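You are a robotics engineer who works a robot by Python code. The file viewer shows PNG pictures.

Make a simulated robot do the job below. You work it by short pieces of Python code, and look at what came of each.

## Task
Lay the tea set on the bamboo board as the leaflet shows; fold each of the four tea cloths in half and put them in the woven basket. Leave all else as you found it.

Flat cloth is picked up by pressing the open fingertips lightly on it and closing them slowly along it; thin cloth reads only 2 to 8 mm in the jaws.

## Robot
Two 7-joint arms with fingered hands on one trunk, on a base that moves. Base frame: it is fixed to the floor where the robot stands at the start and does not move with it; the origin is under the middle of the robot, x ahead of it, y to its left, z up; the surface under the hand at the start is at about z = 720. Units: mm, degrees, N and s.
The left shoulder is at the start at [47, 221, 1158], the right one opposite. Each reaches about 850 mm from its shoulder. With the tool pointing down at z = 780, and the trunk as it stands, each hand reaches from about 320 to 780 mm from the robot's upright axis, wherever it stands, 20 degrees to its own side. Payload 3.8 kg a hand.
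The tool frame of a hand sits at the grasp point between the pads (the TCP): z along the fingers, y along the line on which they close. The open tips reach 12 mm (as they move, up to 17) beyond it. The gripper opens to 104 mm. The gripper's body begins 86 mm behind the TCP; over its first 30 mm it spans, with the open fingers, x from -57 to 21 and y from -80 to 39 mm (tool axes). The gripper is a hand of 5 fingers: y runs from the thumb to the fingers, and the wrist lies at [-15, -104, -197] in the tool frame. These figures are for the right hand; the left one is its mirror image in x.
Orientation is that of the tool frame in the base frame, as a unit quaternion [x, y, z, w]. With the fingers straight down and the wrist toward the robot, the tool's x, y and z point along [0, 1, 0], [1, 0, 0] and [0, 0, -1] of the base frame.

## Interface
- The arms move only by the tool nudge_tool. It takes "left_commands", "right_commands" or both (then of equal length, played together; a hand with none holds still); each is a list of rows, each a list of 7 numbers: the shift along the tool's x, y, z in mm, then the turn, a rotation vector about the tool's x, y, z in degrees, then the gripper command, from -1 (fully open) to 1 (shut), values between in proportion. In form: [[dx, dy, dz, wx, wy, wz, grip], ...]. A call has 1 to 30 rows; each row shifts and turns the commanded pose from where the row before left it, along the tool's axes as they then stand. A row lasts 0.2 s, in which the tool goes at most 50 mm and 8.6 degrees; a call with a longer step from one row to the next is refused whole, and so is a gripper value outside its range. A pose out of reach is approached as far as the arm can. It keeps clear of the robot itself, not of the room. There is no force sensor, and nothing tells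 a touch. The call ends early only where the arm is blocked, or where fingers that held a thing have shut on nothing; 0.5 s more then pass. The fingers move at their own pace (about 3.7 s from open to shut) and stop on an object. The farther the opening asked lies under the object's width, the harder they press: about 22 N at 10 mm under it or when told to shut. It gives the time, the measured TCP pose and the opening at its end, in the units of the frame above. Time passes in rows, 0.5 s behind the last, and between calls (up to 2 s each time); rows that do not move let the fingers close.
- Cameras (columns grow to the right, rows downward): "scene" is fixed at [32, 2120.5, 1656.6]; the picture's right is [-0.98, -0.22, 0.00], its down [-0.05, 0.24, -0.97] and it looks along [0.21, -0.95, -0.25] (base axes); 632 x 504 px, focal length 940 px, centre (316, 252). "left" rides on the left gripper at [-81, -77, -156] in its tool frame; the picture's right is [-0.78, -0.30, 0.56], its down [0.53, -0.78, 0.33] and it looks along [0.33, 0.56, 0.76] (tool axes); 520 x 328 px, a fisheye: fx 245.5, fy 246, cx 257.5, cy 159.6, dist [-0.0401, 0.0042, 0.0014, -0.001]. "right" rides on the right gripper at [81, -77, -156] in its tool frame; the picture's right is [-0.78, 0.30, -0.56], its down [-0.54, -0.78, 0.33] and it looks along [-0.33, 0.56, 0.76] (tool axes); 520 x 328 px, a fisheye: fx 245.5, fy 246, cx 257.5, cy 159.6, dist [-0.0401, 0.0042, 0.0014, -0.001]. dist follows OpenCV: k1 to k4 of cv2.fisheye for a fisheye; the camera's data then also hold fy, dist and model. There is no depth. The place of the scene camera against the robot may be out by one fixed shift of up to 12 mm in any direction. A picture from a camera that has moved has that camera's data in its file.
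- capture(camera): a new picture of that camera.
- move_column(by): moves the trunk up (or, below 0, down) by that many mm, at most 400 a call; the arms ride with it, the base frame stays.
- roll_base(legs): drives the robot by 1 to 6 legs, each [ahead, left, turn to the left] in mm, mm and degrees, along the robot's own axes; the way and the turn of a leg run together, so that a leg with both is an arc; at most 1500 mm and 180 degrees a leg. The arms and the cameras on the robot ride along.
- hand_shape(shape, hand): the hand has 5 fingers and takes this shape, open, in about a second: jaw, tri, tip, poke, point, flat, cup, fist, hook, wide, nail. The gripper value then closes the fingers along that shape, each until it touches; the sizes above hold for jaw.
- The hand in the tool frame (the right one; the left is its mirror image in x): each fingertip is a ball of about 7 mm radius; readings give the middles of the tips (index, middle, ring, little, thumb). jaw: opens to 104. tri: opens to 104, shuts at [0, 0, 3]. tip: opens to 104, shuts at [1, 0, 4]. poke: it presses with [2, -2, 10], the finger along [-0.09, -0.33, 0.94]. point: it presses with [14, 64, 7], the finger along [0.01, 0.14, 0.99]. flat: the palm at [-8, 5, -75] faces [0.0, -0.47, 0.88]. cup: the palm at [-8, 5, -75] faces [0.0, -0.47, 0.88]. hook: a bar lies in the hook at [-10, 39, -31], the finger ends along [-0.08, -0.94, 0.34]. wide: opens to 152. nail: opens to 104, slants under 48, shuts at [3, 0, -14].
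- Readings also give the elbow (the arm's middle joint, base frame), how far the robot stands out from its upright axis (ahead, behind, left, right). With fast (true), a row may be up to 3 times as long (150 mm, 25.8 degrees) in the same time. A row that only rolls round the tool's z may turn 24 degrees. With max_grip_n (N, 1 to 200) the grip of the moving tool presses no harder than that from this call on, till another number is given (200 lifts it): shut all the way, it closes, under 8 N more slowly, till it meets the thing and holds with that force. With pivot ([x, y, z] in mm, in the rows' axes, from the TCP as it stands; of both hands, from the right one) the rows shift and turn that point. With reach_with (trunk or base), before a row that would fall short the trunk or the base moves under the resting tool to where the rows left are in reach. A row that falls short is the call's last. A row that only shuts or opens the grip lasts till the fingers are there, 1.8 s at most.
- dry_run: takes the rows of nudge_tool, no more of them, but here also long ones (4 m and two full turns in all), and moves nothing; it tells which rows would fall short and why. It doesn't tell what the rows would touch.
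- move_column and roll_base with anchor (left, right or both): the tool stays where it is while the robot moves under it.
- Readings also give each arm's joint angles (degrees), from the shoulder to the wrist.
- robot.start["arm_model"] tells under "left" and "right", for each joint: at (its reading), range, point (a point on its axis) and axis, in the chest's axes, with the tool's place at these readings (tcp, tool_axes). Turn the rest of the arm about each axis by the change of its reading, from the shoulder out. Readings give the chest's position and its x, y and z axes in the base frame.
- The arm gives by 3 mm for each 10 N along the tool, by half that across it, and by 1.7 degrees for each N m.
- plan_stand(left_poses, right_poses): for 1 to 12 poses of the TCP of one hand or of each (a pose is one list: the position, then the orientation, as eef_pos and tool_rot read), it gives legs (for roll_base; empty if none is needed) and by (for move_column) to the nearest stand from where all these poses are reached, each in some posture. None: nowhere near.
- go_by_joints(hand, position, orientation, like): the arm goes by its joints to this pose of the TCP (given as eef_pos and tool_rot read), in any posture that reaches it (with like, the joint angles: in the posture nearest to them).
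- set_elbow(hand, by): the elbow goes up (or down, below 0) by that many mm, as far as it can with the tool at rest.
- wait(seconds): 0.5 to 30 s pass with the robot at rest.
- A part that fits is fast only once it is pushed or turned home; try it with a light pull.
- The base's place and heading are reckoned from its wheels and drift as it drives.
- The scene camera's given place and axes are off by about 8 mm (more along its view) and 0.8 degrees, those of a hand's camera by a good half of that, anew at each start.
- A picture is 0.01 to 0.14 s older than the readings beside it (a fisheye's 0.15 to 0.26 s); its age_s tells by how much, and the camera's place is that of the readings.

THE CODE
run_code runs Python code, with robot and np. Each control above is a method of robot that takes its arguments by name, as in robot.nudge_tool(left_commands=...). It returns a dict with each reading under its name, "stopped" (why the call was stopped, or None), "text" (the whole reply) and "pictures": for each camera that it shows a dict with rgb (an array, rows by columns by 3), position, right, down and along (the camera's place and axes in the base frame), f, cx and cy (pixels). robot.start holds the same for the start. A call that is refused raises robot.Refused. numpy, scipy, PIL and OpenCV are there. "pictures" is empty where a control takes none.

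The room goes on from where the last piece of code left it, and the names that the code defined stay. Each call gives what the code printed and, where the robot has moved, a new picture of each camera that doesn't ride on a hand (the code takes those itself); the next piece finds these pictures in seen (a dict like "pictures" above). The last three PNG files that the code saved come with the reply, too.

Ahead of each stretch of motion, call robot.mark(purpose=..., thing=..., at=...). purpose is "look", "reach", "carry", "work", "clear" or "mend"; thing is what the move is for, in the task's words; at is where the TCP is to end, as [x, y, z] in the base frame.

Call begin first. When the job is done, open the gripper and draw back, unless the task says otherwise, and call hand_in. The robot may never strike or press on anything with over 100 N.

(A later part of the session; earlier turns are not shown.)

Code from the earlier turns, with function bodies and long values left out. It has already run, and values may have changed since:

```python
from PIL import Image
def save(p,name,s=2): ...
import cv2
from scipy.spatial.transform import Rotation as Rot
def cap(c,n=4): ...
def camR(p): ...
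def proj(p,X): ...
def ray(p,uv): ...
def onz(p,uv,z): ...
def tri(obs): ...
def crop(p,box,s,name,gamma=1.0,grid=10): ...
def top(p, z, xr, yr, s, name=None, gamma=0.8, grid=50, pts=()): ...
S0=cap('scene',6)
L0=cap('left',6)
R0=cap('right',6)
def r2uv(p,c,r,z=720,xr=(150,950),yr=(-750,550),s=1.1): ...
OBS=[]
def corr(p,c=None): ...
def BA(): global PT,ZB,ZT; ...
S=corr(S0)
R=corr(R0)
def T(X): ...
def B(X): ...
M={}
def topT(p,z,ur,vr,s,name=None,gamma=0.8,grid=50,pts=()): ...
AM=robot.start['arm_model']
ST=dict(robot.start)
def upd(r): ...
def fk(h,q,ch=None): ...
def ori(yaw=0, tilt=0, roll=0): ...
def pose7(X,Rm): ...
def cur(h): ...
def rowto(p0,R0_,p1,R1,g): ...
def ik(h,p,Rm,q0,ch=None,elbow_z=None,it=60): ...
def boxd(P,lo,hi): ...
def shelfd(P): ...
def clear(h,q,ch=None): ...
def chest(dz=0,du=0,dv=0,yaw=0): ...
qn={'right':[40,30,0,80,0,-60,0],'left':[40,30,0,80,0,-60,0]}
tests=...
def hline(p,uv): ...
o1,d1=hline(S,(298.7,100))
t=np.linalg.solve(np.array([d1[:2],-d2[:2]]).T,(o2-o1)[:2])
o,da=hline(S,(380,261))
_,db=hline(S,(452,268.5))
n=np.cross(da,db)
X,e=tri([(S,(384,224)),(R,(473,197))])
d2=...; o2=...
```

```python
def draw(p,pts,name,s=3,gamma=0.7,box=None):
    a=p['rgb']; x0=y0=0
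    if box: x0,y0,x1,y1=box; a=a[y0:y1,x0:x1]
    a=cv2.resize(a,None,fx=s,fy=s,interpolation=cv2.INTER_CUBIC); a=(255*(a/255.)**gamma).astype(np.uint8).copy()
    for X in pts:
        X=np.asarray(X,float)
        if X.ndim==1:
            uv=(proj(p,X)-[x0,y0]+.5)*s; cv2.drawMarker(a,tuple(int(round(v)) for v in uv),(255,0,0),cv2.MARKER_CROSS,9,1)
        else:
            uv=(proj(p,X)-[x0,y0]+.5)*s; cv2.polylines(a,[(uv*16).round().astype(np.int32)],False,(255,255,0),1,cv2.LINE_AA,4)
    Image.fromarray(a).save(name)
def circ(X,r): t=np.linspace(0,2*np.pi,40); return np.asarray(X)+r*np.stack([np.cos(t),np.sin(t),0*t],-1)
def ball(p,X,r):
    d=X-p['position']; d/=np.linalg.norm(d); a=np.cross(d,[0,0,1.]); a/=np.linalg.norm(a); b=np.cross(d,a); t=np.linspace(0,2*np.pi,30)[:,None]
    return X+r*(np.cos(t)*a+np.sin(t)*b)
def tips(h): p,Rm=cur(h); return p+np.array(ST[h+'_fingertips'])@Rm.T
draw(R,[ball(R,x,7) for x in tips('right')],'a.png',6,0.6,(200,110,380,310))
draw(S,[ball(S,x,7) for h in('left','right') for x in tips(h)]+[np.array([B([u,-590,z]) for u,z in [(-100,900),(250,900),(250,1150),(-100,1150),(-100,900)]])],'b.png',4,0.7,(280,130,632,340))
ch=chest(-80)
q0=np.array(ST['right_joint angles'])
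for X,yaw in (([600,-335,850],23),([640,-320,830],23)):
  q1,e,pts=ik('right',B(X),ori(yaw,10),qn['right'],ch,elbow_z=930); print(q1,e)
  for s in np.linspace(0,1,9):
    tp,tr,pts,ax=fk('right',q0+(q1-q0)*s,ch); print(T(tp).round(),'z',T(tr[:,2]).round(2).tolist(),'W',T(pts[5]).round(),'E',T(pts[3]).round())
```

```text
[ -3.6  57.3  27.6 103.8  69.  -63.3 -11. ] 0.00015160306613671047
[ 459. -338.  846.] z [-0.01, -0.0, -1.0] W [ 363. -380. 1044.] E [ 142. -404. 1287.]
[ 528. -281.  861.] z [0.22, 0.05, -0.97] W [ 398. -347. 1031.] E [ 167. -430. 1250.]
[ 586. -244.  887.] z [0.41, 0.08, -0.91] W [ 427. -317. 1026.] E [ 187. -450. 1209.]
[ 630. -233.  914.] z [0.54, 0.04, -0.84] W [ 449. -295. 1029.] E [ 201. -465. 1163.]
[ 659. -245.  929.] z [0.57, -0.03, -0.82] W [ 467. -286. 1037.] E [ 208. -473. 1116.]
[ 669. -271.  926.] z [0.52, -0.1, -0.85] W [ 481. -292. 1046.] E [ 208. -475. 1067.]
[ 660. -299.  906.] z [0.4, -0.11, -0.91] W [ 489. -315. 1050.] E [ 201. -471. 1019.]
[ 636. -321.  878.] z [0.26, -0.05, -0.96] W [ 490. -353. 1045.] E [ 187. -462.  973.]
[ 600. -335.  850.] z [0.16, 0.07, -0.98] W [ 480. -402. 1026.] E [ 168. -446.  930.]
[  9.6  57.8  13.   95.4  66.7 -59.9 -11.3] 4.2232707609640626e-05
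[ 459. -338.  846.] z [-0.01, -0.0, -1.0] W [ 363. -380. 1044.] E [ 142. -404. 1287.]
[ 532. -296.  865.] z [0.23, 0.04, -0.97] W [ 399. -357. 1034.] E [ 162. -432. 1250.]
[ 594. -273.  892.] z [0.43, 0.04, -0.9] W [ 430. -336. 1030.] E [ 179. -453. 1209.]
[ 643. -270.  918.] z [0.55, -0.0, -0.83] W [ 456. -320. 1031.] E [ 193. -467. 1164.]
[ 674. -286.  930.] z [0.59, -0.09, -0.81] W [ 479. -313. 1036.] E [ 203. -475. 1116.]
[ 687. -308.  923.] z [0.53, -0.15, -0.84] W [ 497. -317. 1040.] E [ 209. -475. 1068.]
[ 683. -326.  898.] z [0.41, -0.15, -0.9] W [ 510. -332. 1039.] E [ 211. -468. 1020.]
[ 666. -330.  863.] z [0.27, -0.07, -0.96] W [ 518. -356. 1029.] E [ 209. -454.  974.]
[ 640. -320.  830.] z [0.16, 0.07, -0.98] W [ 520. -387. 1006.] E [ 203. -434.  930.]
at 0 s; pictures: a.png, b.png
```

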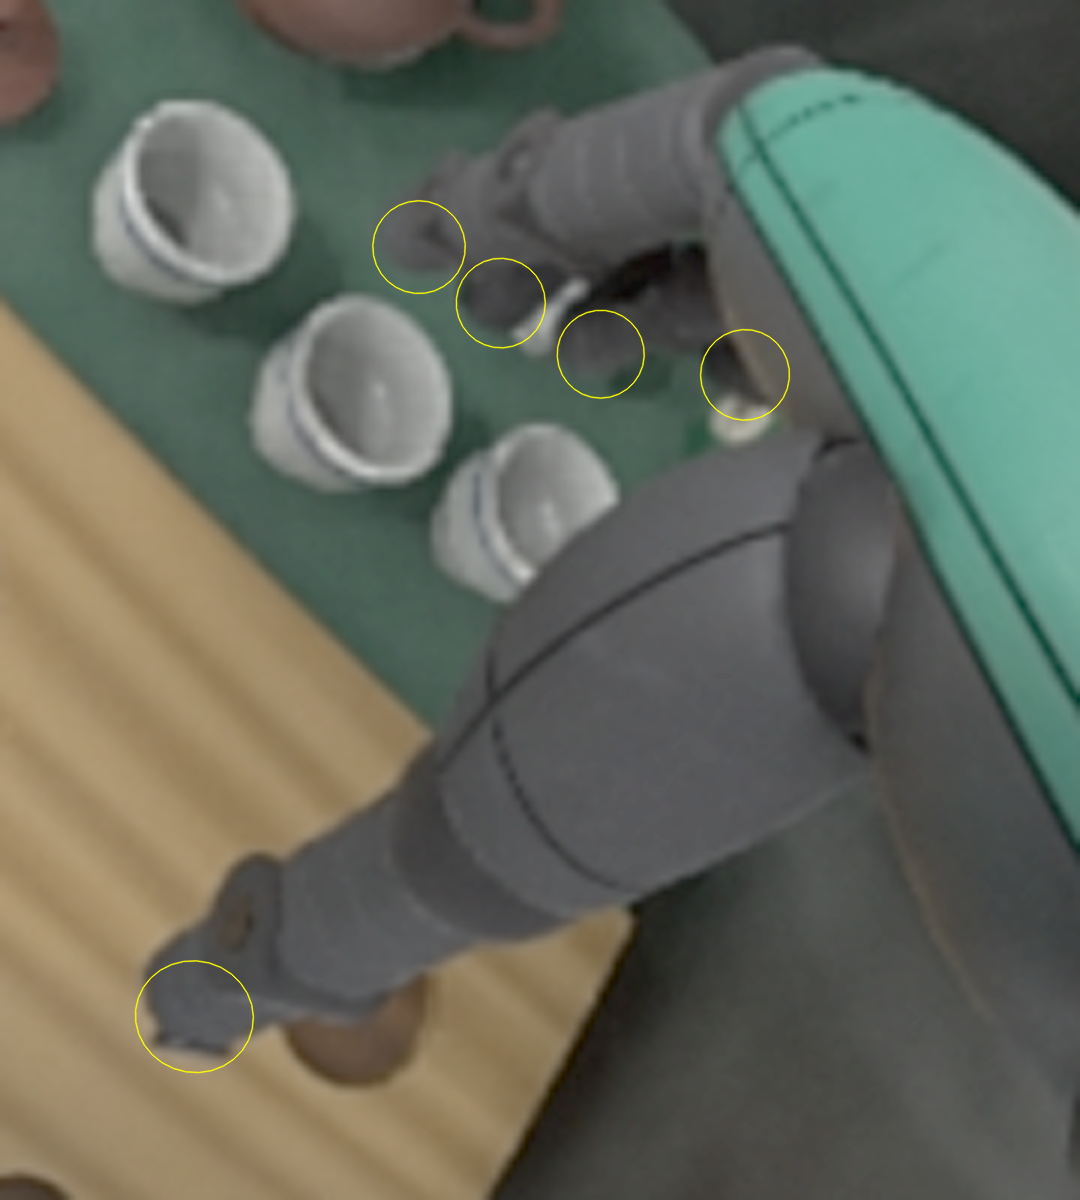

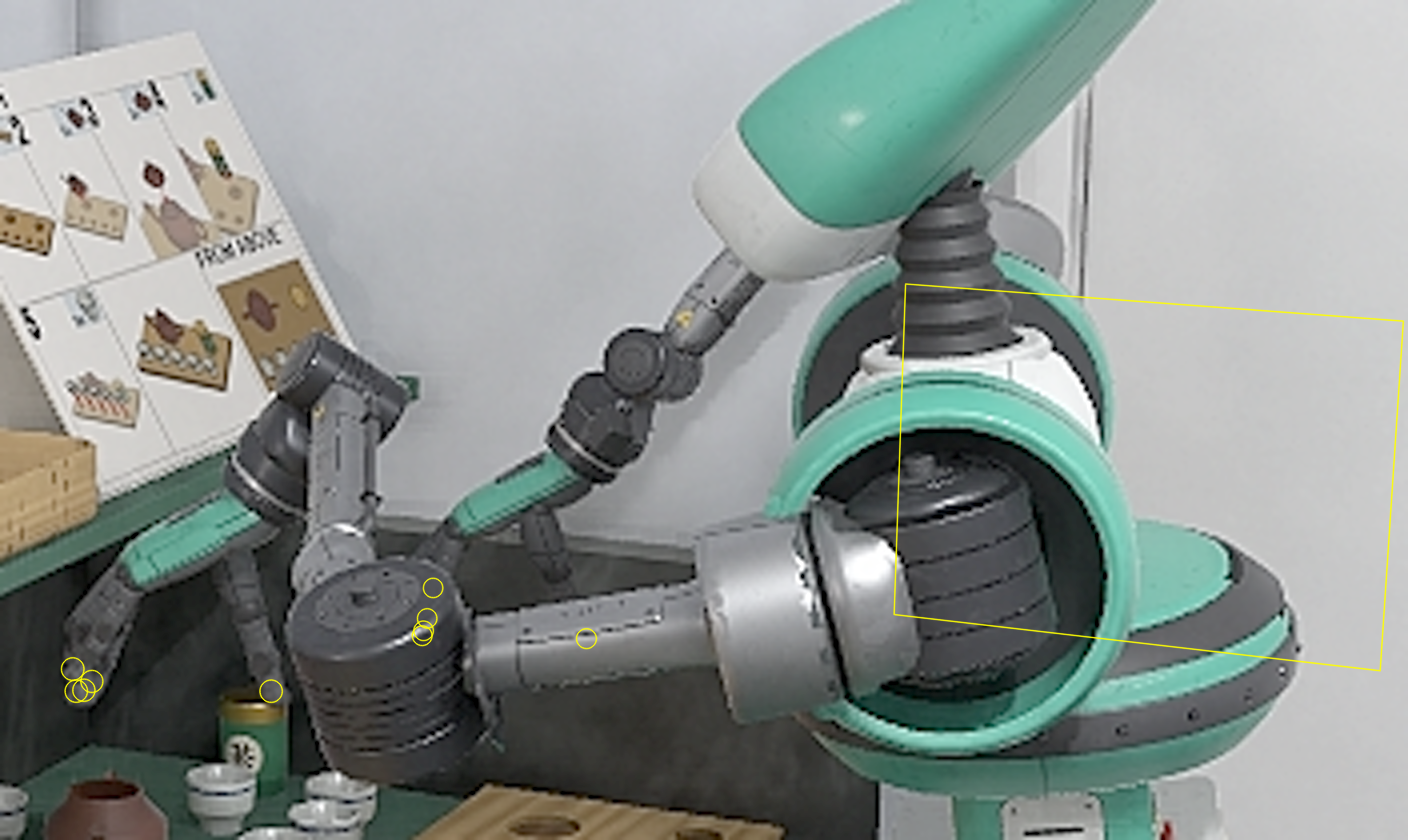

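```python
from scipy.spatial.transform import Slerp
def G(w): return float(np.clip(1-2*w/104.,-1,1))
GRIP={'left':-1.,'right':-1.}
def handpts(h):
    m=1 if h=='right' else -1
    P_=[(x*m,y,z,r) for x in (12,-46) for y,z,r in [(59,3,8),(60,-39,10),(28,-85,13),(-10,-105,13),(-45,-120,13)]]+[(-15*m,-71,-153,45),(-15*m,-104,-197,35),(25*m,-104,-197,28),(-55*m,-104,-197,28),(81*m,-77,-156,22),(0,-60,2,9)]
    return np.array(P_,float)
def handclear(h,p,Rm):
    H=handpts(h); X=T(p+H[:,:3]@Rm.T)
    return (shelfd(X)-H[:,3]).min().round(), (X[:,1]-H[:,3]+585).min().round()
def dense(p0,R0_,g0,wps,rad=30):
    P_=[np.array(p0,float)]+[B(w[0]) for w in wps]; Rs=[R0_]; gs=[g0]
    for w in wps:
        Rs.append(Rs[-1] if len(w)<2 or w[1] is None else w[1]); gs.append(gs[-1] if len(w)<3 or w[2] is None else w[2])
    P_=np.array(P_); n=len(P_)-1
    Ls=np.linalg.norm(np.diff(P_,axis=0),axis=1); pos=[]; par=[]
    def rr(i): return 0 if i in(0,n) else min(rad,Ls[i-1]*.5,Ls[i]*.5)
    for i in range(n):
        a=rr(i)/max(Ls[i],1e-6); b=1-rr(i+1)/max(Ls[i],1e-6)
        for t in np.linspace(a,b,60): pos.append(P_[i]+(P_[i+1]-P_[i])*t); par.append(i+t)
        if i<n-1:
            c=rr(i+1)/max(Ls[i+1],1e-6); A_=pos[-1]; C_=P_[i+1]+(P_[i+2]-P_[i+1])*c
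            for t in np.linspace(0,1,30)[1:-1]:
                pos.append((1-t)**2*A_+2*t*(1-t)*P_[i+1]+t*t*C_); par.append(i+b+(1-b+c)*t)
    par=np.clip(par,0,n)
    return np.array(pos),Slerp(np.arange(n+1),Rot.from_matrix(Rs))(par),np.interp(par,np.arange(n+1),gs)
def timing(pos,Rs,v,v0,v1,w=7.5,acc=12):
    ds=np.maximum(np.linalg.norm(np.diff(pos,axis=0),axis=1),np.degrees((Rs[:-1].inv()*Rs[1:]).magnitude())*v/w)+1e-7
    s=np.append(0,np.cumsum(ds)); sm=(s[1:]+s[:-1])/2
    vel=np.minimum(v,np.minimum(np.sqrt(v0**2+2*acc*sm),np.sqrt(v1**2+2*acc*.6*(s[-1]-sm))))
    return np.append(0,np.cumsum(ds/vel))
def sample(pos,Rs,gs,t,n):
    tt=np.linspace(0,t[-1],n+1)[1:]
    return np.stack([np.interp(tt,t,pos[:,k]) for k in range(3)],1),Slerp(t,Rs)(np.clip(tt,0,t[-1])).as_matrix(),np.interp(tt,t,gs)
def torows(p0,R0_,ps,Rs,gs):
    rows=[]
    for p,Rm,g in zip(ps,Rs,gs): rows.append([float(x) for x in rowto(p0,R0_,p,Rm,np.clip(g,-1,1))]); p0,R0_=p,Rm
    return rows
def show(h=None):
    for k in ([h] if h else ['left','right']):
        p,Rm=cur(k); print(k,'T',T(p),'w',ST[k+'_grip_width'],'elb',T(ST[k+'_elbow']).round(),'q',np.round(ST[k+'_joint angles']),'chestz',ST['chest position'][2])
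def plan(h,wps,v=35,v0=8,v1=4,rad=30):
    p0,R0_=cur(h); d=dense(p0,R0_,GRIP[h],wps,rad); t=timing(d[0],d[1],v,v0,v1); n=max(1,int(np.ceil(t[-1])))
    s=sample(*d,t,n); return torows(p0,R0_,*s),s
def check(h,wps,**k):
    rows,s=plan(h,wps,**k); c=np.array([handclear(h,p,Rm) for p,Rm in zip(s[0],s[1])])
    print(len(rows),'rows; shelf/wall clear',c.min(0)); print(robot.dry_run(**{h+'_commands':rows[:30]})['text'].split('\n')[0])
def go(h,wps,purpose=None,thing=None,v=35,v0=8,v1=4,rad=30,**kw):
    rows,s=plan(h,wps,v,v0,v1,rad)
    if purpose: robot.mark(purpose=purpose,thing=thing,at=[float(x) for x in s[0][-1]])
    for i in range(0,len(rows),30):
        r=upd(robot.nudge_tool(**{h+'_commands':rows[i:i+30]},**kw)); GRIP[h]=rows[i:i+30][-1][6]
        if r['stopped']: print('STOPPED',r['stopped']); break
    show(h); return r
def grip(h,w,n=1,**kw):
    GRIP[h]=G(w); r=upd(robot.nudge_tool(**{h+'_commands':[[0,0,0,0,0,0,G(w)]]*n},**kw))
    print(h,'width',ST[h+'_grip_width'],r['stopped'],ST[h+'_fingertips']); return r
def look(c,n=4):
    p=cap(c,n); p['cam']=c; return p
ch=chest(-80)
for X,yaw in (([590,-340,825],23),([560,-350,830],23)):
  q1,e,pts=ik('right',B(X),ori(yaw,10),qn['right'],ch,elbow_z=890); print(q1,e)
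  for s in np.linspace(0,1,9):
    tp,tr,pts,ax=fk('right',q0+(q1-q0)*s,ch); print(T(tp).round(),handclear('right',tp,tr),'W',T(pts[5]).round(),'E',T(pts[3]).round())
p,Rm=cur('left'); print(handclear('left',p-[0,0,40],Rm),handclear('left',p-[0,0,80],Rm))
```

```text
[ -1.2  47.4  29.8 104.4  63.2 -67.8 -16.6] 0.000154760458484968
[ 459. -338.  846.] (np.float64(153.0), np.float64(139.0)) W [ 363. -380. 1044.] E [ 142. -404. 1287.]
[ 531. -275.  861.] (np.float64(99.0), np.float64(177.0)) W [ 399. -344. 1028.] E [ 168. -434. 1245.]
[ 590. -234.  891.] (np.float64(51.0), np.float64(210.0)) W [ 427. -311. 1023.] E [ 188. -455. 1198.]
[ 636. -223.  921.] (np.float64(15.0), np.float64(232.0)) W [ 450. -288. 1027.] E [ 202. -469. 1146.]
[ 664. -240.  937.] (np.float64(-1.0), np.float64(239.0)) W [ 467. -280. 1035.] E [ 208. -475. 1092.]
[ 673. -271.  931.] (np.float64(3.0), np.float64(229.0)) W [ 480. -289. 1043.] E [ 206. -473. 1037.]
[ 661. -304.  904.] (np.float64(26.0), np.float64(202.0)) W [ 487. -316. 1043.] E [ 198. -462.  984.]
[ 632. -328.  865.] (np.float64(60.0), np.float64(161.0)) W [ 484. -357. 1031.] E [ 182. -444.  934.]
[ 590. -340.  825.] (np.float64(94.0), np.float64(113.0)) W [ 470. -407. 1001.] E [ 160. -419.  890.]
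[ -9.1  46.1  37.2 109.7  65.7 -68.8 -17.1] 4.274792304613488e-05
[ 459. -338.  846.] (np.float64(153.0), np.float64(139.0)) W [ 363. -380. 1044.] E [ 142. -404. 1287.]
[ 527. -266.  858.] (np.float64(104.0), np.float64(183.0)) W [ 398. -338. 1026.] E [ 171. -433. 1245.]
[ 582. -218.  885.] (np.float64(59.0), np.float64(221.0)) W [ 424. -301. 1019.] E [ 193. -454. 1197.]
[ 624. -202.  914.] (np.float64(23.0), np.float64(246.0)) W [ 443. -275. 1022.] E [ 205. -468. 1143.]
[ 650. -216.  930.] (np.float64(6.0), np.float64(253.0)) W [ 458. -266. 1032.] E [ 209. -475. 1088.]
[ 657. -250.  925.] (np.float64(9.0), np.float64(240.0)) W [ 468. -278. 1041.] E [ 202. -473. 1033.]
[ 643. -289.  901.] (np.float64(32.0), np.float64(208.0)) W [ 471. -310. 1043.] E [ 187. -465.  980.]
[ 609. -324.  866.] (np.float64(69.0), np.float64(160.0)) W [ 463. -359. 1033.] E [ 163. -448.  932.]
[ 560. -350.  830.] (np.float64(115.0), np.float64(103.0)) W [ 440. -417. 1006.] E [ 131. -424.  890.]
(np.float64(56.0), np.float64(503.0)) (np.float64(75.0), np.float64(503.0))
at 0 s; pictures: none, as the robot has not moved
```

```python
def swivel(h,X,Rm,ch,zs=(800,840,880,920,960,1000,1040)):
    out=[]
    for z in zs:
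        q,e,pts=ik(h,B(X),Rm,qn[h],ch,elbow_z=z,it=80)
        if e<1.5: out.append((T(pts[3]).round(),q.round()))
    return out
tests=dict(pot=([747,-273,751],ori(23,10)),potP=([485,-306,765],ori(0,10)),E=([860,-297,748],ori(0,10)),cad=([742,-509,770],ori(-5,10)),cadP=([483,-480,784],ori(0,10)),c1=([371,-224,762],ori(60,0)),c1t=([371,-224,762],ori(60,8)),c2=([371,-296,762],ori(30,0)),c3=([371,-368,762],ori(20,0)),c4=([371,-441,762],ori(10,0)),c5=([371,-512,762],ori(0,10)))
for st in [(-80,0,0,0),(-80,53,14,0)]:
    ch=chest(*st); print(st)
    for k,(X,Rm) in tests.items():
        o=swivel('right',X,Rm,ch); print('  ',k,len(o),*( [o[0],o[-1]] if o else []))
```

```text
(-80, 0, 0, 0)
   pot 6 (array([ 311., -256.,  879.]), array([ 45.,  19.,  24.,  62.,  29., -66., -41.])) (array([ 322., -393., 1040.]), array([  86.,   62., -100.,   62.,  109.,  -23.,  -18.]))
   potP 6 (array([  53., -279.,  800.]), array([-11.,   9.,  35., 133.,  25., -73.,  -6.])) (array([  66., -481., 1000.]), array([-56.,  59.,  43., 133.,  29., -46.,  51.]))
   E 0
   cad 4 (array([ 324., -338.,  941.]), array([ 53.,  38.,  31.,  40.,  24., -55., -33.])) (array([ 305., -411., 1040.]), array([ 84.,  66., -99.,  39., 118., -26., -19.]))
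   cadP 6 (array([ 158., -277.,  800.]), array([ 11.,  12.,  65., 111.,  35., -89., -39.])) (array([  20., -471., 1000.]), array([-60.,  50.,  61., 111.,  71., -38.,   1.]))
   c1 6 (array([  47., -274.,  800.]), array([ -12.,    8.,   38.,  137.,   56., -105.,  -52.])) (array([  44., -478., 1000.]), array([-59.,  55.,  48., 137.,  84., -53., -34.]))
   c1t 6 (array([  34., -261.,  800.]), array([ -14.,    4.,   43.,  135.,   64., -101.,  -58.])) (array([  20., -471., 1000.]), array([-62.,  50.,  48., 135.,  94., -47., -47.]))
   c2 5 (array([  23., -247.,  800.]), array([-14.,   0.,  50., 140.,  48., -98., -41.])) (array([ -34., -432.,  960.]), array([-56.,  35.,  51., 140.,  68., -57., -16.]))
   c3 5 (array([  35., -263.,  800.]), array([-12.,   3.,  60., 133.,  50., -97., -40.])) (array([ -51., -420.,  960.]), array([-57.,  31.,  57., 133.,  72., -57., -18.]))
   c4 5 (array([  57., -281.,  800.]), array([ -8.,   7.,  68., 125.,  48., -97., -40.])) (array([ -54., -419.,  960.]), array([-56.,  30.,  62., 125.,  75., -57., -18.]))
   c5 5 (array([  61., -283.,  800.]), array([ -7.,   8.,  77., 116.,  53., -87., -44.])) (array([ -71., -405.,  960.]), array([-57.,  26.,  65., 116.,  82., -44., -25.]))
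(-80, 53, 14, 0)
   pot 7 (array([ 323., -241.,  843.]), array([ 34.,  16.,  29.,  79.,  30., -73., -40.])) (array([ 328., -422., 1040.]), array([ 77.,  74., -90.,  79.,  92., -23.,  -5.]))
   potP 6 (array([  69., -217.,  800.]), array([-15.,  -3.,  44., 140.,  30., -75., -17.])) (array([  50., -449., 1000.]), array([-64.,  46.,  48., 140.,  30., -43.,  43.]))
   E 5 (array([ 400., -241.,  924.]), array([ 56.,  22.,  18.,  43.,  12., -49., -16.])) (array([ 415., -321., 1040.]), array([  90.,   47., -113.,   42.,   95.,  -21.,   18.]))
   cad 6 (array([ 340., -320.,  893.]), array([ 39.,  33.,  41.,  60.,  25., -64., -34.])) (array([ 296., -442., 1040.]), array([ 60.,  80., -69.,  59.,  97., -26.,  -5.]))
   cadP 6 (array([ 155., -279.,  800.]), array([  0.,  12.,  70., 116.,  46., -88., -37.])) (array([  24., -437., 1000.]), array([-64.,  40.,  65., 116.,  78., -38.,  -9.]))
   c1 0
   c1t 5 (array([  64., -192.,  800.]), array([ -14.,   -8.,   53.,  141.,   63., -111.,  -67.])) (array([  -6., -401.,  960.]), array([-58.,  30.,  48., 141.,  91., -61., -56.]))
   c2 0
   c3 5 (array([  69., -218.,  800.]), array([ -13.,   -4.,   70.,  136.,   54., -102.,  -48.])) (array([ -47., -363.,  960.]), array([-60.,  18.,  62., 136.,  78., -59., -30.]))
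   c4 5 (array([  89., -250.,  800.]), array([ -10.,    3.,   77.,  127.,   53., -101.,  -46.])) (array([ -41., -369.,  960.]), array([-59.,  20.,  67., 127.,  80., -59., -28.]))
   c5 5 (array([  99., -260.,  800.]), array([ -8.,   5.,  86., 117.,  58., -92., -50.])) (array([ -49., -360.,  960.]), array([-59.,  17.,  69., 117.,  89., -47., -36.]))
at 0 s; pictures: none, as the robot has not moved
```

```python
robot.mark(purpose='reach',thing='teapot',at=B([615,-300,835]).tolist())
upd(robot.move_column(by=-80)); show(); print(ST['chest position'],ST['chest axes'],ST['robot x, y, heading'])
check('right',[([615,-300,835],ori(12,10))])
```

```text
left T [523.2  39.  902.9] w 103.7 elb [266. 253. 917.] q [  68.   -5.  -52.   97.   12. -112.   56.] chestz 1078.5
right T [ 458.9 -338.3  846.8] w 103.7 elb [ 147. -384. 1292.] q [ 27. 145. -55. 134.  16.   5. 102.] chestz 1078.5
[36.9, 0.1, 1078.5] [[0.9725, 0.0, -0.2329], [0.0, 1.0, 0.0], [0.2329, 0.0, 0.9725]] [-0.6, 2.3, 0.1]
8 rows; shelf/wall clear [ 75. 141.]
every row is in reach
at 2 s; pictures: scene
```

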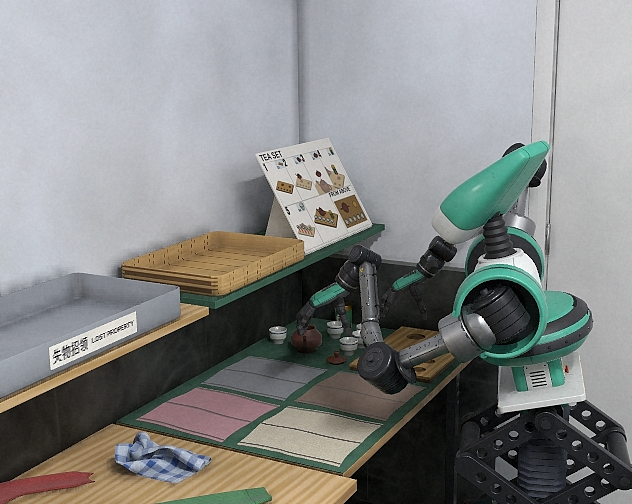

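```python
go('right',[([615,-300,835],ori(12,10))],'reach','teapot')
S1=corr(look('scene'))
draw(S1,[np.array([B([u,-590,z]) for u,z in [(0,950),(180,950),(180,1150),(0,1150),(0,950)]])],'b.png',5,0.9,(440,130,632,340))
p,Rm=cur('right'); q=ST['right_joint angles']
for z in range(1250,840,-50):
    q,e,pts=ik('right',p,Rm,q,elbow_z=z,it=100); print(z,T(pts[3]).round(),q.round(),round(e))
```

```text
right T [ 615.4 -300.6  833. ] w 103.7 elb [ 249. -409. 1230.] q [  3. 128. -26. 114.  22.  -7. 104.] chestz 1078.2
1250 [ 263. -384. 1250.] [ -2. 134. -26. 114. -26.  -8. 158.] 0
1200 [ 233. -436. 1200.] [ 10. 120. -27. 114.  53. -12.  66.] 0
1150 [ 213. -464. 1150.] [ 26. 109. -35. 114.  63. -22.  46.] 0
1100 [ 198. -478. 1100.] [ 59. 101. -60. 114.  64. -31.  36.] 0
1050 [ 188. -481. 1050.] [ 120.  100. -115.  114.   63.  -40.   29.] 0
1000 [ 183. -474. 1000.] [ 155.  107. -143.  114.   60.  -48.   22.] 0
950 [ 176. -460.  955.] [ 168.  116. -145.  114.   57.  -57.   16.] 56
900 [ 152. -443.  916.] [ 168.  126. -145.  115.   52.  -66.    9.] 91
850 [ 125. -415.  877.] [ 168.  137. -145.  117.   48.  -76.    2.] 188
at 4 s; pictures: scene, b.png
```

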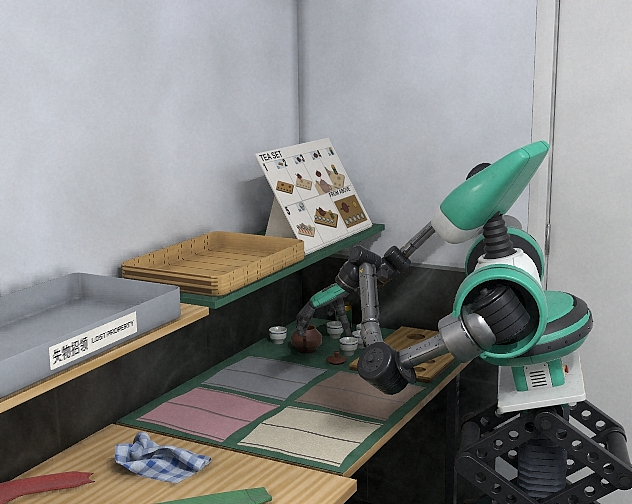

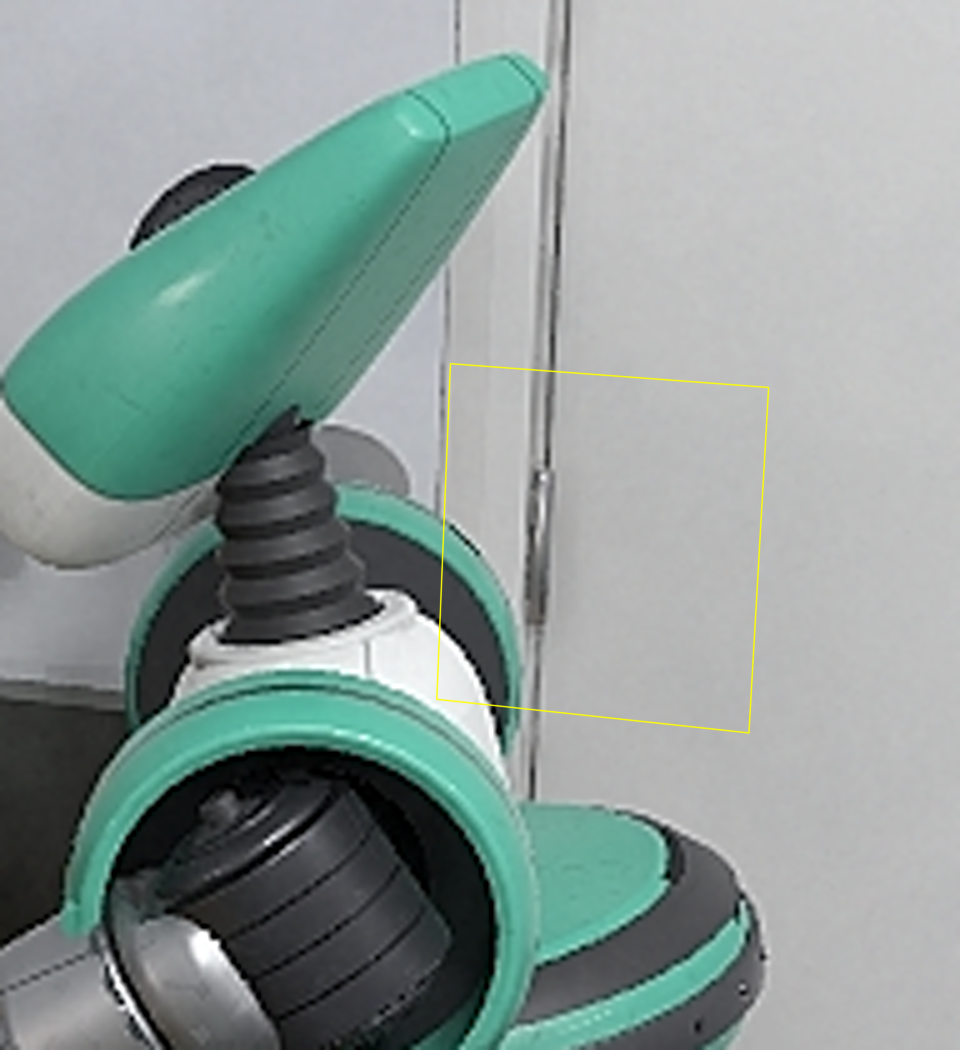

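```python
q0=np.array(ST['right_joint angles'])
def jpath(h,q0,q1,pr=False):
    cs=[]
    for s in np.linspace(0,1,11):
        tp,tr,pts,ax=fk(h,q0+(q1-q0)*s); cs.append(list(handclear(h,tp,tr))+[tp[2],T(pts[3])[1]])
        if pr: print(T(tp).round(),handclear(h,tp,tr),'W',T(pts[5]).round(),'E',T(pts[3]).round())
    return np.min(cs,0)
for X,yaw,tl in (([615,-300,833],12,10),([650,-315,820],23,10),([680,-302,815],23,10)):
  for ez in (1000,960,920):
    q1,e,pts=ik('right',B(X),ori(yaw,tl),[10,50,10,100,60,-60,0],elbow_z=ez,it=100); print(X,ez,q1.round(),round(e),jpath('right',q0,q1))
```

```text
[615, -300, 833] 1000 [-25.  73.  37. 114.  60. -48.  22.] 0 [  67.   175.   823.6 -474.3]
[615, -300, 833] 960 [-12.  65.  29. 114.  58. -55.  17.] 0 [  61.   175.   830.  -469.6]
[615, -300, 833] 920 [ -3.  57.  26. 114.  54. -62.  12.] 0 [  55.   175.   832.5 -468.4]
[650, -315, 820] 1000 [ -6.  76.  19. 100.  80. -44.  -4.] 0 [  44.  138.  820. -469.]
[650, -315, 820] 960 [  2.  67.  17. 100.  74. -51.  -7.] 0 [  38.  138.  820. -468.]
[650, -315, 820] 920 [  9.  58.  19. 100.  67. -60. -10.] 0 [  30.   138.   820.  -467.6]
[680, -302, 815] 1000 [ 20.  76.  -8.  93.  79. -43.  -4.] 0 [  37.   151.   815.  -467.9]
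[680, -302, 815] 960 [ 18.  67.   1.  93.  73. -51.  -7.] 0 [  31.   151.   815.  -467.7]
[680, -302, 815] 920 [ 20.  57.   8.  93.  65. -59. -11.] 0 [  23.   151.   815.  -467.5]
at 4 s; pictures: none, as the robot has not moved
```

```python
X=[628,-305,826]; Rm=ori(18,10)
q1,e,pts=ik('right',B(X),Rm,[10,50,10,100,60,-60,0],elbow_z=945,it=100); print(q1.round(),jpath('right',q0,q1))
robot.mark(purpose='reach',thing='teapot',at=B(X).tolist())
p7=pose7(X,Rm)
r=upd(robot.go_by_joints(hand='right',position=p7[:3],orientation=p7[3:],like=[float(a) for a in q1])); print(r['stopped']); show()
R1=look('right'); L1=look('left'); Rc=corr(R1)
draw(Rc,[circ(M['pot'],24),circ(M['pot']-[0,0,35],45.5),M['spout'],M['knob']]+[circ(M[k],27) for k in 'ABCE']+[circ(B([726,-418,757]),27),circ(B([742,-509,794]),27)],'a.png',3)
save(L1,'b.png',2)
```

```text
[ -4.  63.  24. 108.  64. -55.   4.] [  50.   157.   826.  -468.4]
None
left T [524.7  39.2 901. ] w 103.7 elb [267. 253. 917.] q [  68.   -5.  -53.   97.   12. -112.   57.] chestz 1078.0
right T [ 628.3 -305.5  825.6] w 103.7 elb [ 191. -451.  941.] q [ -4.  62.  25. 108.  64. -56.   3.] chestz 1078.0
at 6 s; pictures: scene, a.png, b.png
```

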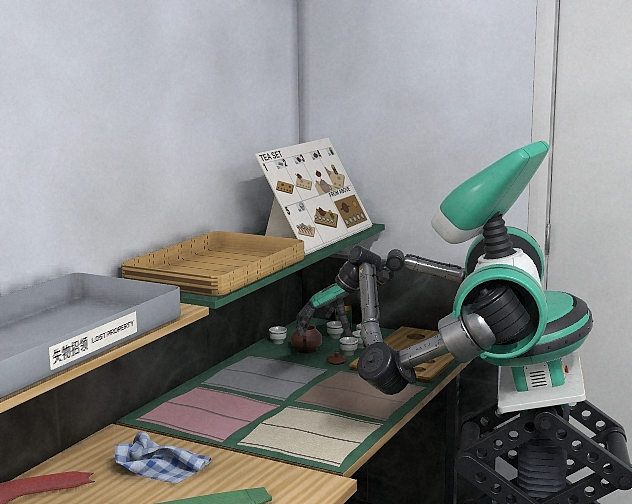

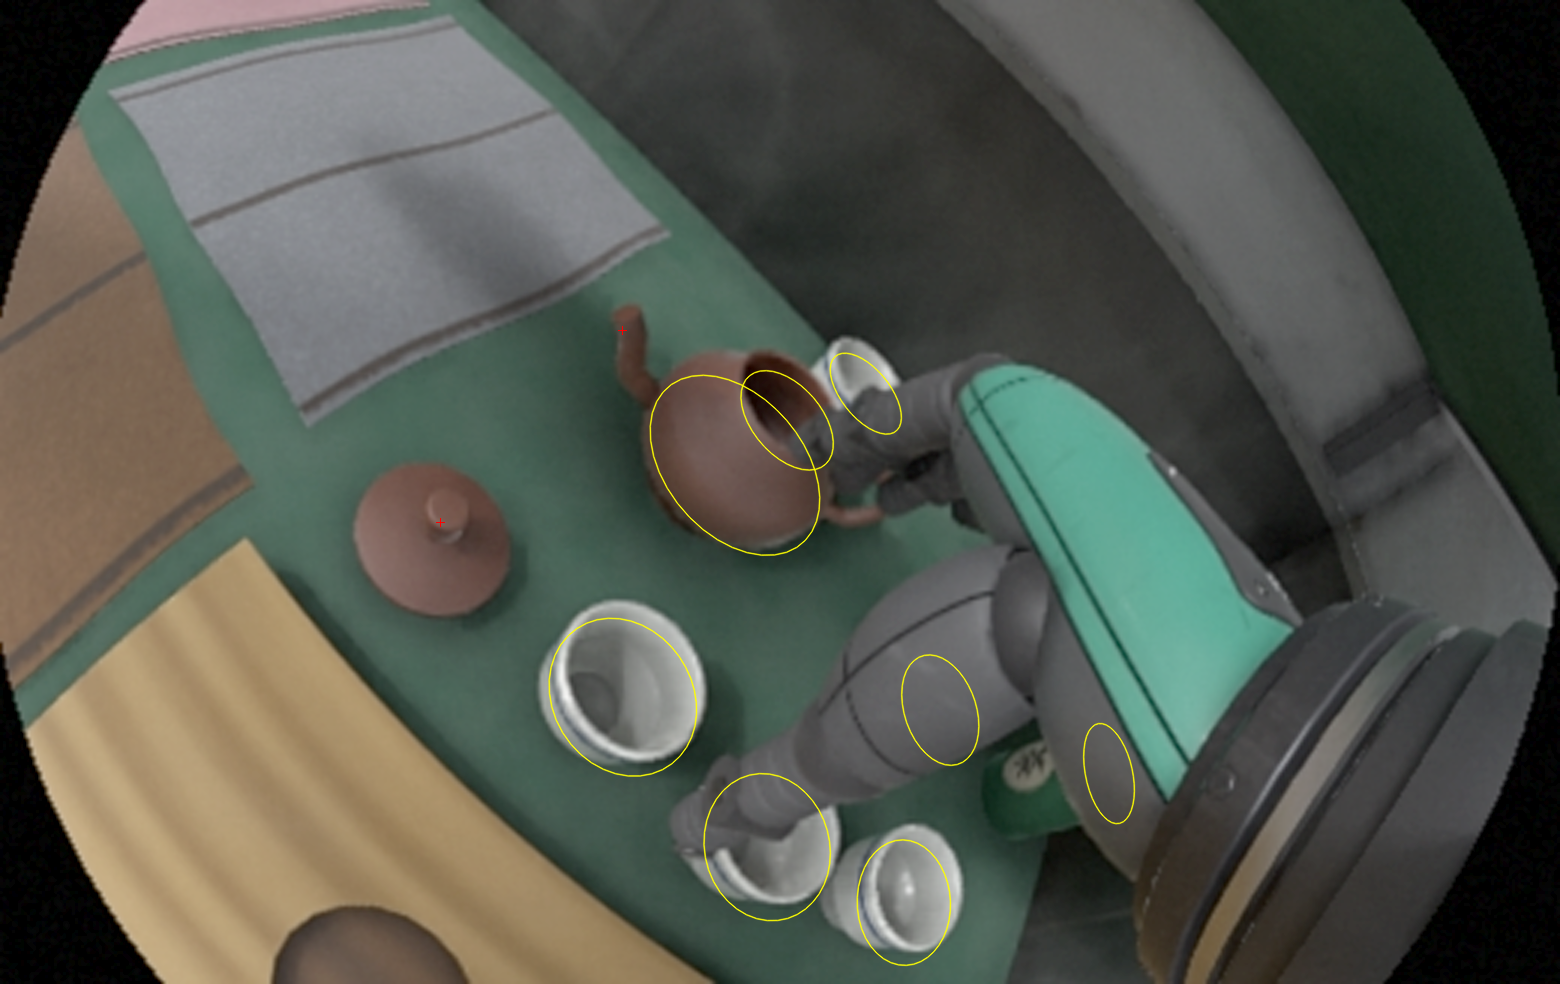

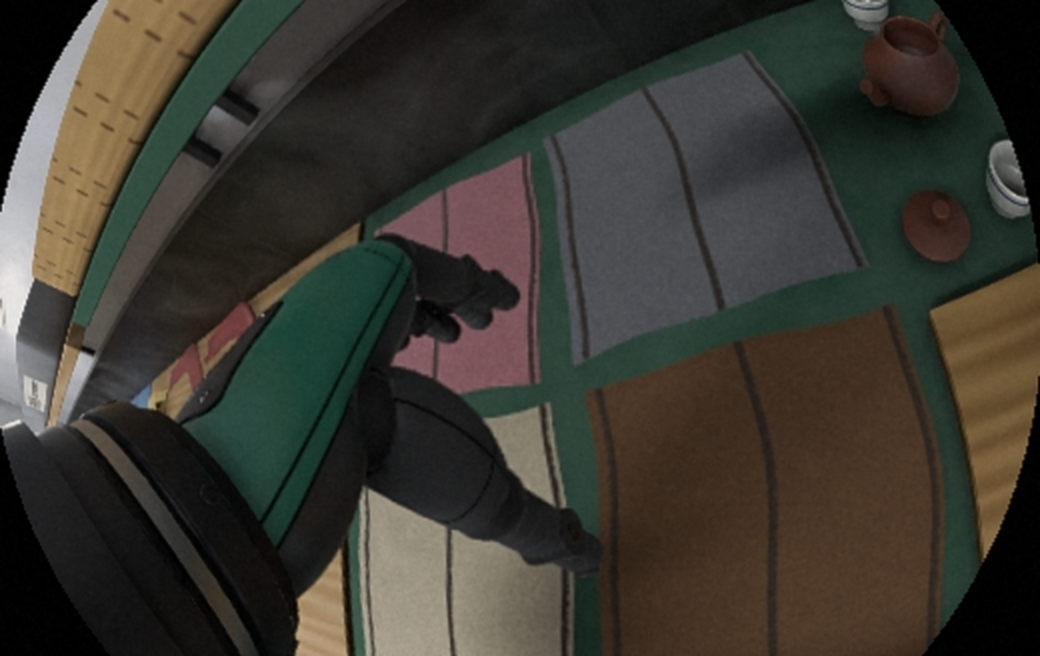

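```python
# landmark store
LM={k:np.append(v,ZB if k[0]=='o' else ZT) for k,v in PT.items()}
VIEWS=[S0,L0,R0,R1,L1]
def handmask(c):
    m=np.zeros((328,520),np.uint8)
    if c=='right': poly=np.array([(258,146),(290,124),(330,113),(365,130),(440,195),(520,195),(520,328),(372,328),(372,295),(345,248),(270,277),(232,294),(218,280),(232,252),(262,228),(282,198),(295,182),(272,172)])
    else: poly=np.array([(266,146),(230,122),(190,113),(150,135),(85,195),(0,200),(0,328),(153,328),(153,295),(182,250),(250,278),(295,294),(307,275),(290,250),(258,228),(240,198),(236,178),(252,168)])
    cv2.fillPoly(m,[poly.astype(np.int32)],1)
    yy,xx=np.mgrid[:328,:520]; m[np.hypot(xx-257.5,yy-159.6)>256]=1
    return m
HM={c:handmask(c) for c in('left','right')}
def patch(p,X,hw,s=2):
    g=np.arange(-hw,hw+1e-6,1/s); dX,dY=np.meshgrid(g,g); uv=proj(p,np.stack([X[0]+dX,X[1]+dY,X[2]+0*dX],-1)).astype(np.float32)
    a=cv2.remap(p['rgb'],uv[...,0],uv[...,1],cv2.INTER_CUBIC).astype(np.float32)
    H,W=p['rgb'].shape[:2]; m=HM.get(p['cam'],np.zeros((H,W),np.uint8))
    bad=cv2.remap(m,uv[...,0],uv[...,1],cv2.INTER_NEAREST,borderValue=1)
    return np.log(a+12),bad
def obs_of(p,k): 
    o=[uv for q,n,uv in OBS if q is p and n==k]; return o[0] if o else None
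def cv(p): 
    q=corr(p); d=p.get('d',np.zeros(6))
    if p['cam']=='scene': return q
    Q=Rot.from_rotvec(np.radians(d[3:])).as_matrix(); c0=p.get('tcp',np.array(p['position'])+190*np.array(p['along']))
    q['position']=c0+d[:3]+Q@(q['position']-c0)
    for k in('right','down','along'): q[k]=Q@q[k]
    return q
def match(p,keys=None,srch=12,thr=0.85):
    pc=cv(p); out=[]
    for k in keys or LM:
        if obs_of(p,k) is not None: continue
        X=LM[k]; hw=38 if k in('oBig','oCad') else (24 if k[0]=='o' else 16)
        b,bad=patch(pc,X,hw+srch)
        if bad[2*srch-8:8-2*srch,2*srch-8:8-2*srch].any(): continue
        best=None
        for ref in (R0,L0,S0):
            uv=obs_of(ref,k)
            if uv is None: continue
            rc=cv(ref); a,bd=patch(rc,onz(rc,uv,X[2]),hw)
            if bd.mean()>0.02: continue
            c=cv2.matchTemplate(b,a,cv2.TM_CCOEFF_NORMED); _,mx,_,loc=cv2.minMaxLoc(c)
            if mx>thr and 0<loc[0]<c.shape[1]-1 and 0<loc[1]<c.shape[0]-1: best=(mx,loc); break
        if best:
            mx,loc=best; d=np.array(loc)/2-srch; OBS.append((p,k,proj(pc,X+np.append(d,0)))); out.append((k,round(mx,2),d.tolist()))
    return out
print(match(R1)); print(match(L1))
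crop(R0,(215,120,345,300),6,'a.png',0.5); crop(L0,(190,110,320,300),6,'b.png',0.45); crop(R1,(195,90,325,200),9,'c.png',0.7)
```

```text
[('bMT', 0.94, [3.0, 2.0]), ('bTR', 0.89, [4.5, 1.0]), ('gBR', 0.96, [5.5, 0.5]), ('gMB', 0.98, [4.0, 2.0]), ('gMT', 0.99, [10.0, 5.0]), ('gTL', 0.88, [10.0, 9.0]), ('gTR', 0.94, [8.0, 3.5]), ('oTL', 0.94, [3.5, 0.5])]
[('bMT', 0.86, [-2.0, 0.5]), ('bTL', 0.89, [-1.0, 0.5]), ('bTR', 0.93, [-1.0, 1.0]), ('cTR', 0.98, [-0.5, -0.5]), ('gBL', 0.87, [-2.0, -1.0]), ('gBR', 0.94, [-0.5, -0.5]), ('gMB', 0.96, [-1.5, -0.5]), ('gMT', 0.96, [-2.5, 0.0]), ('gTL', 0.96, [-3.0, 0.0]), ('gTR', 0.92, [-5.0, 1.5]), ('oTL', 0.86, [-2.0, 1.0]), ('pBR', 0.88, [-1.0, -2.0]), ('pMT', 0.99, [-4.5, -1.5]), ('pTR', 0.96, [-5.5, -1.0])]
at 6 s; pictures: a.png, b.png, c.png
```

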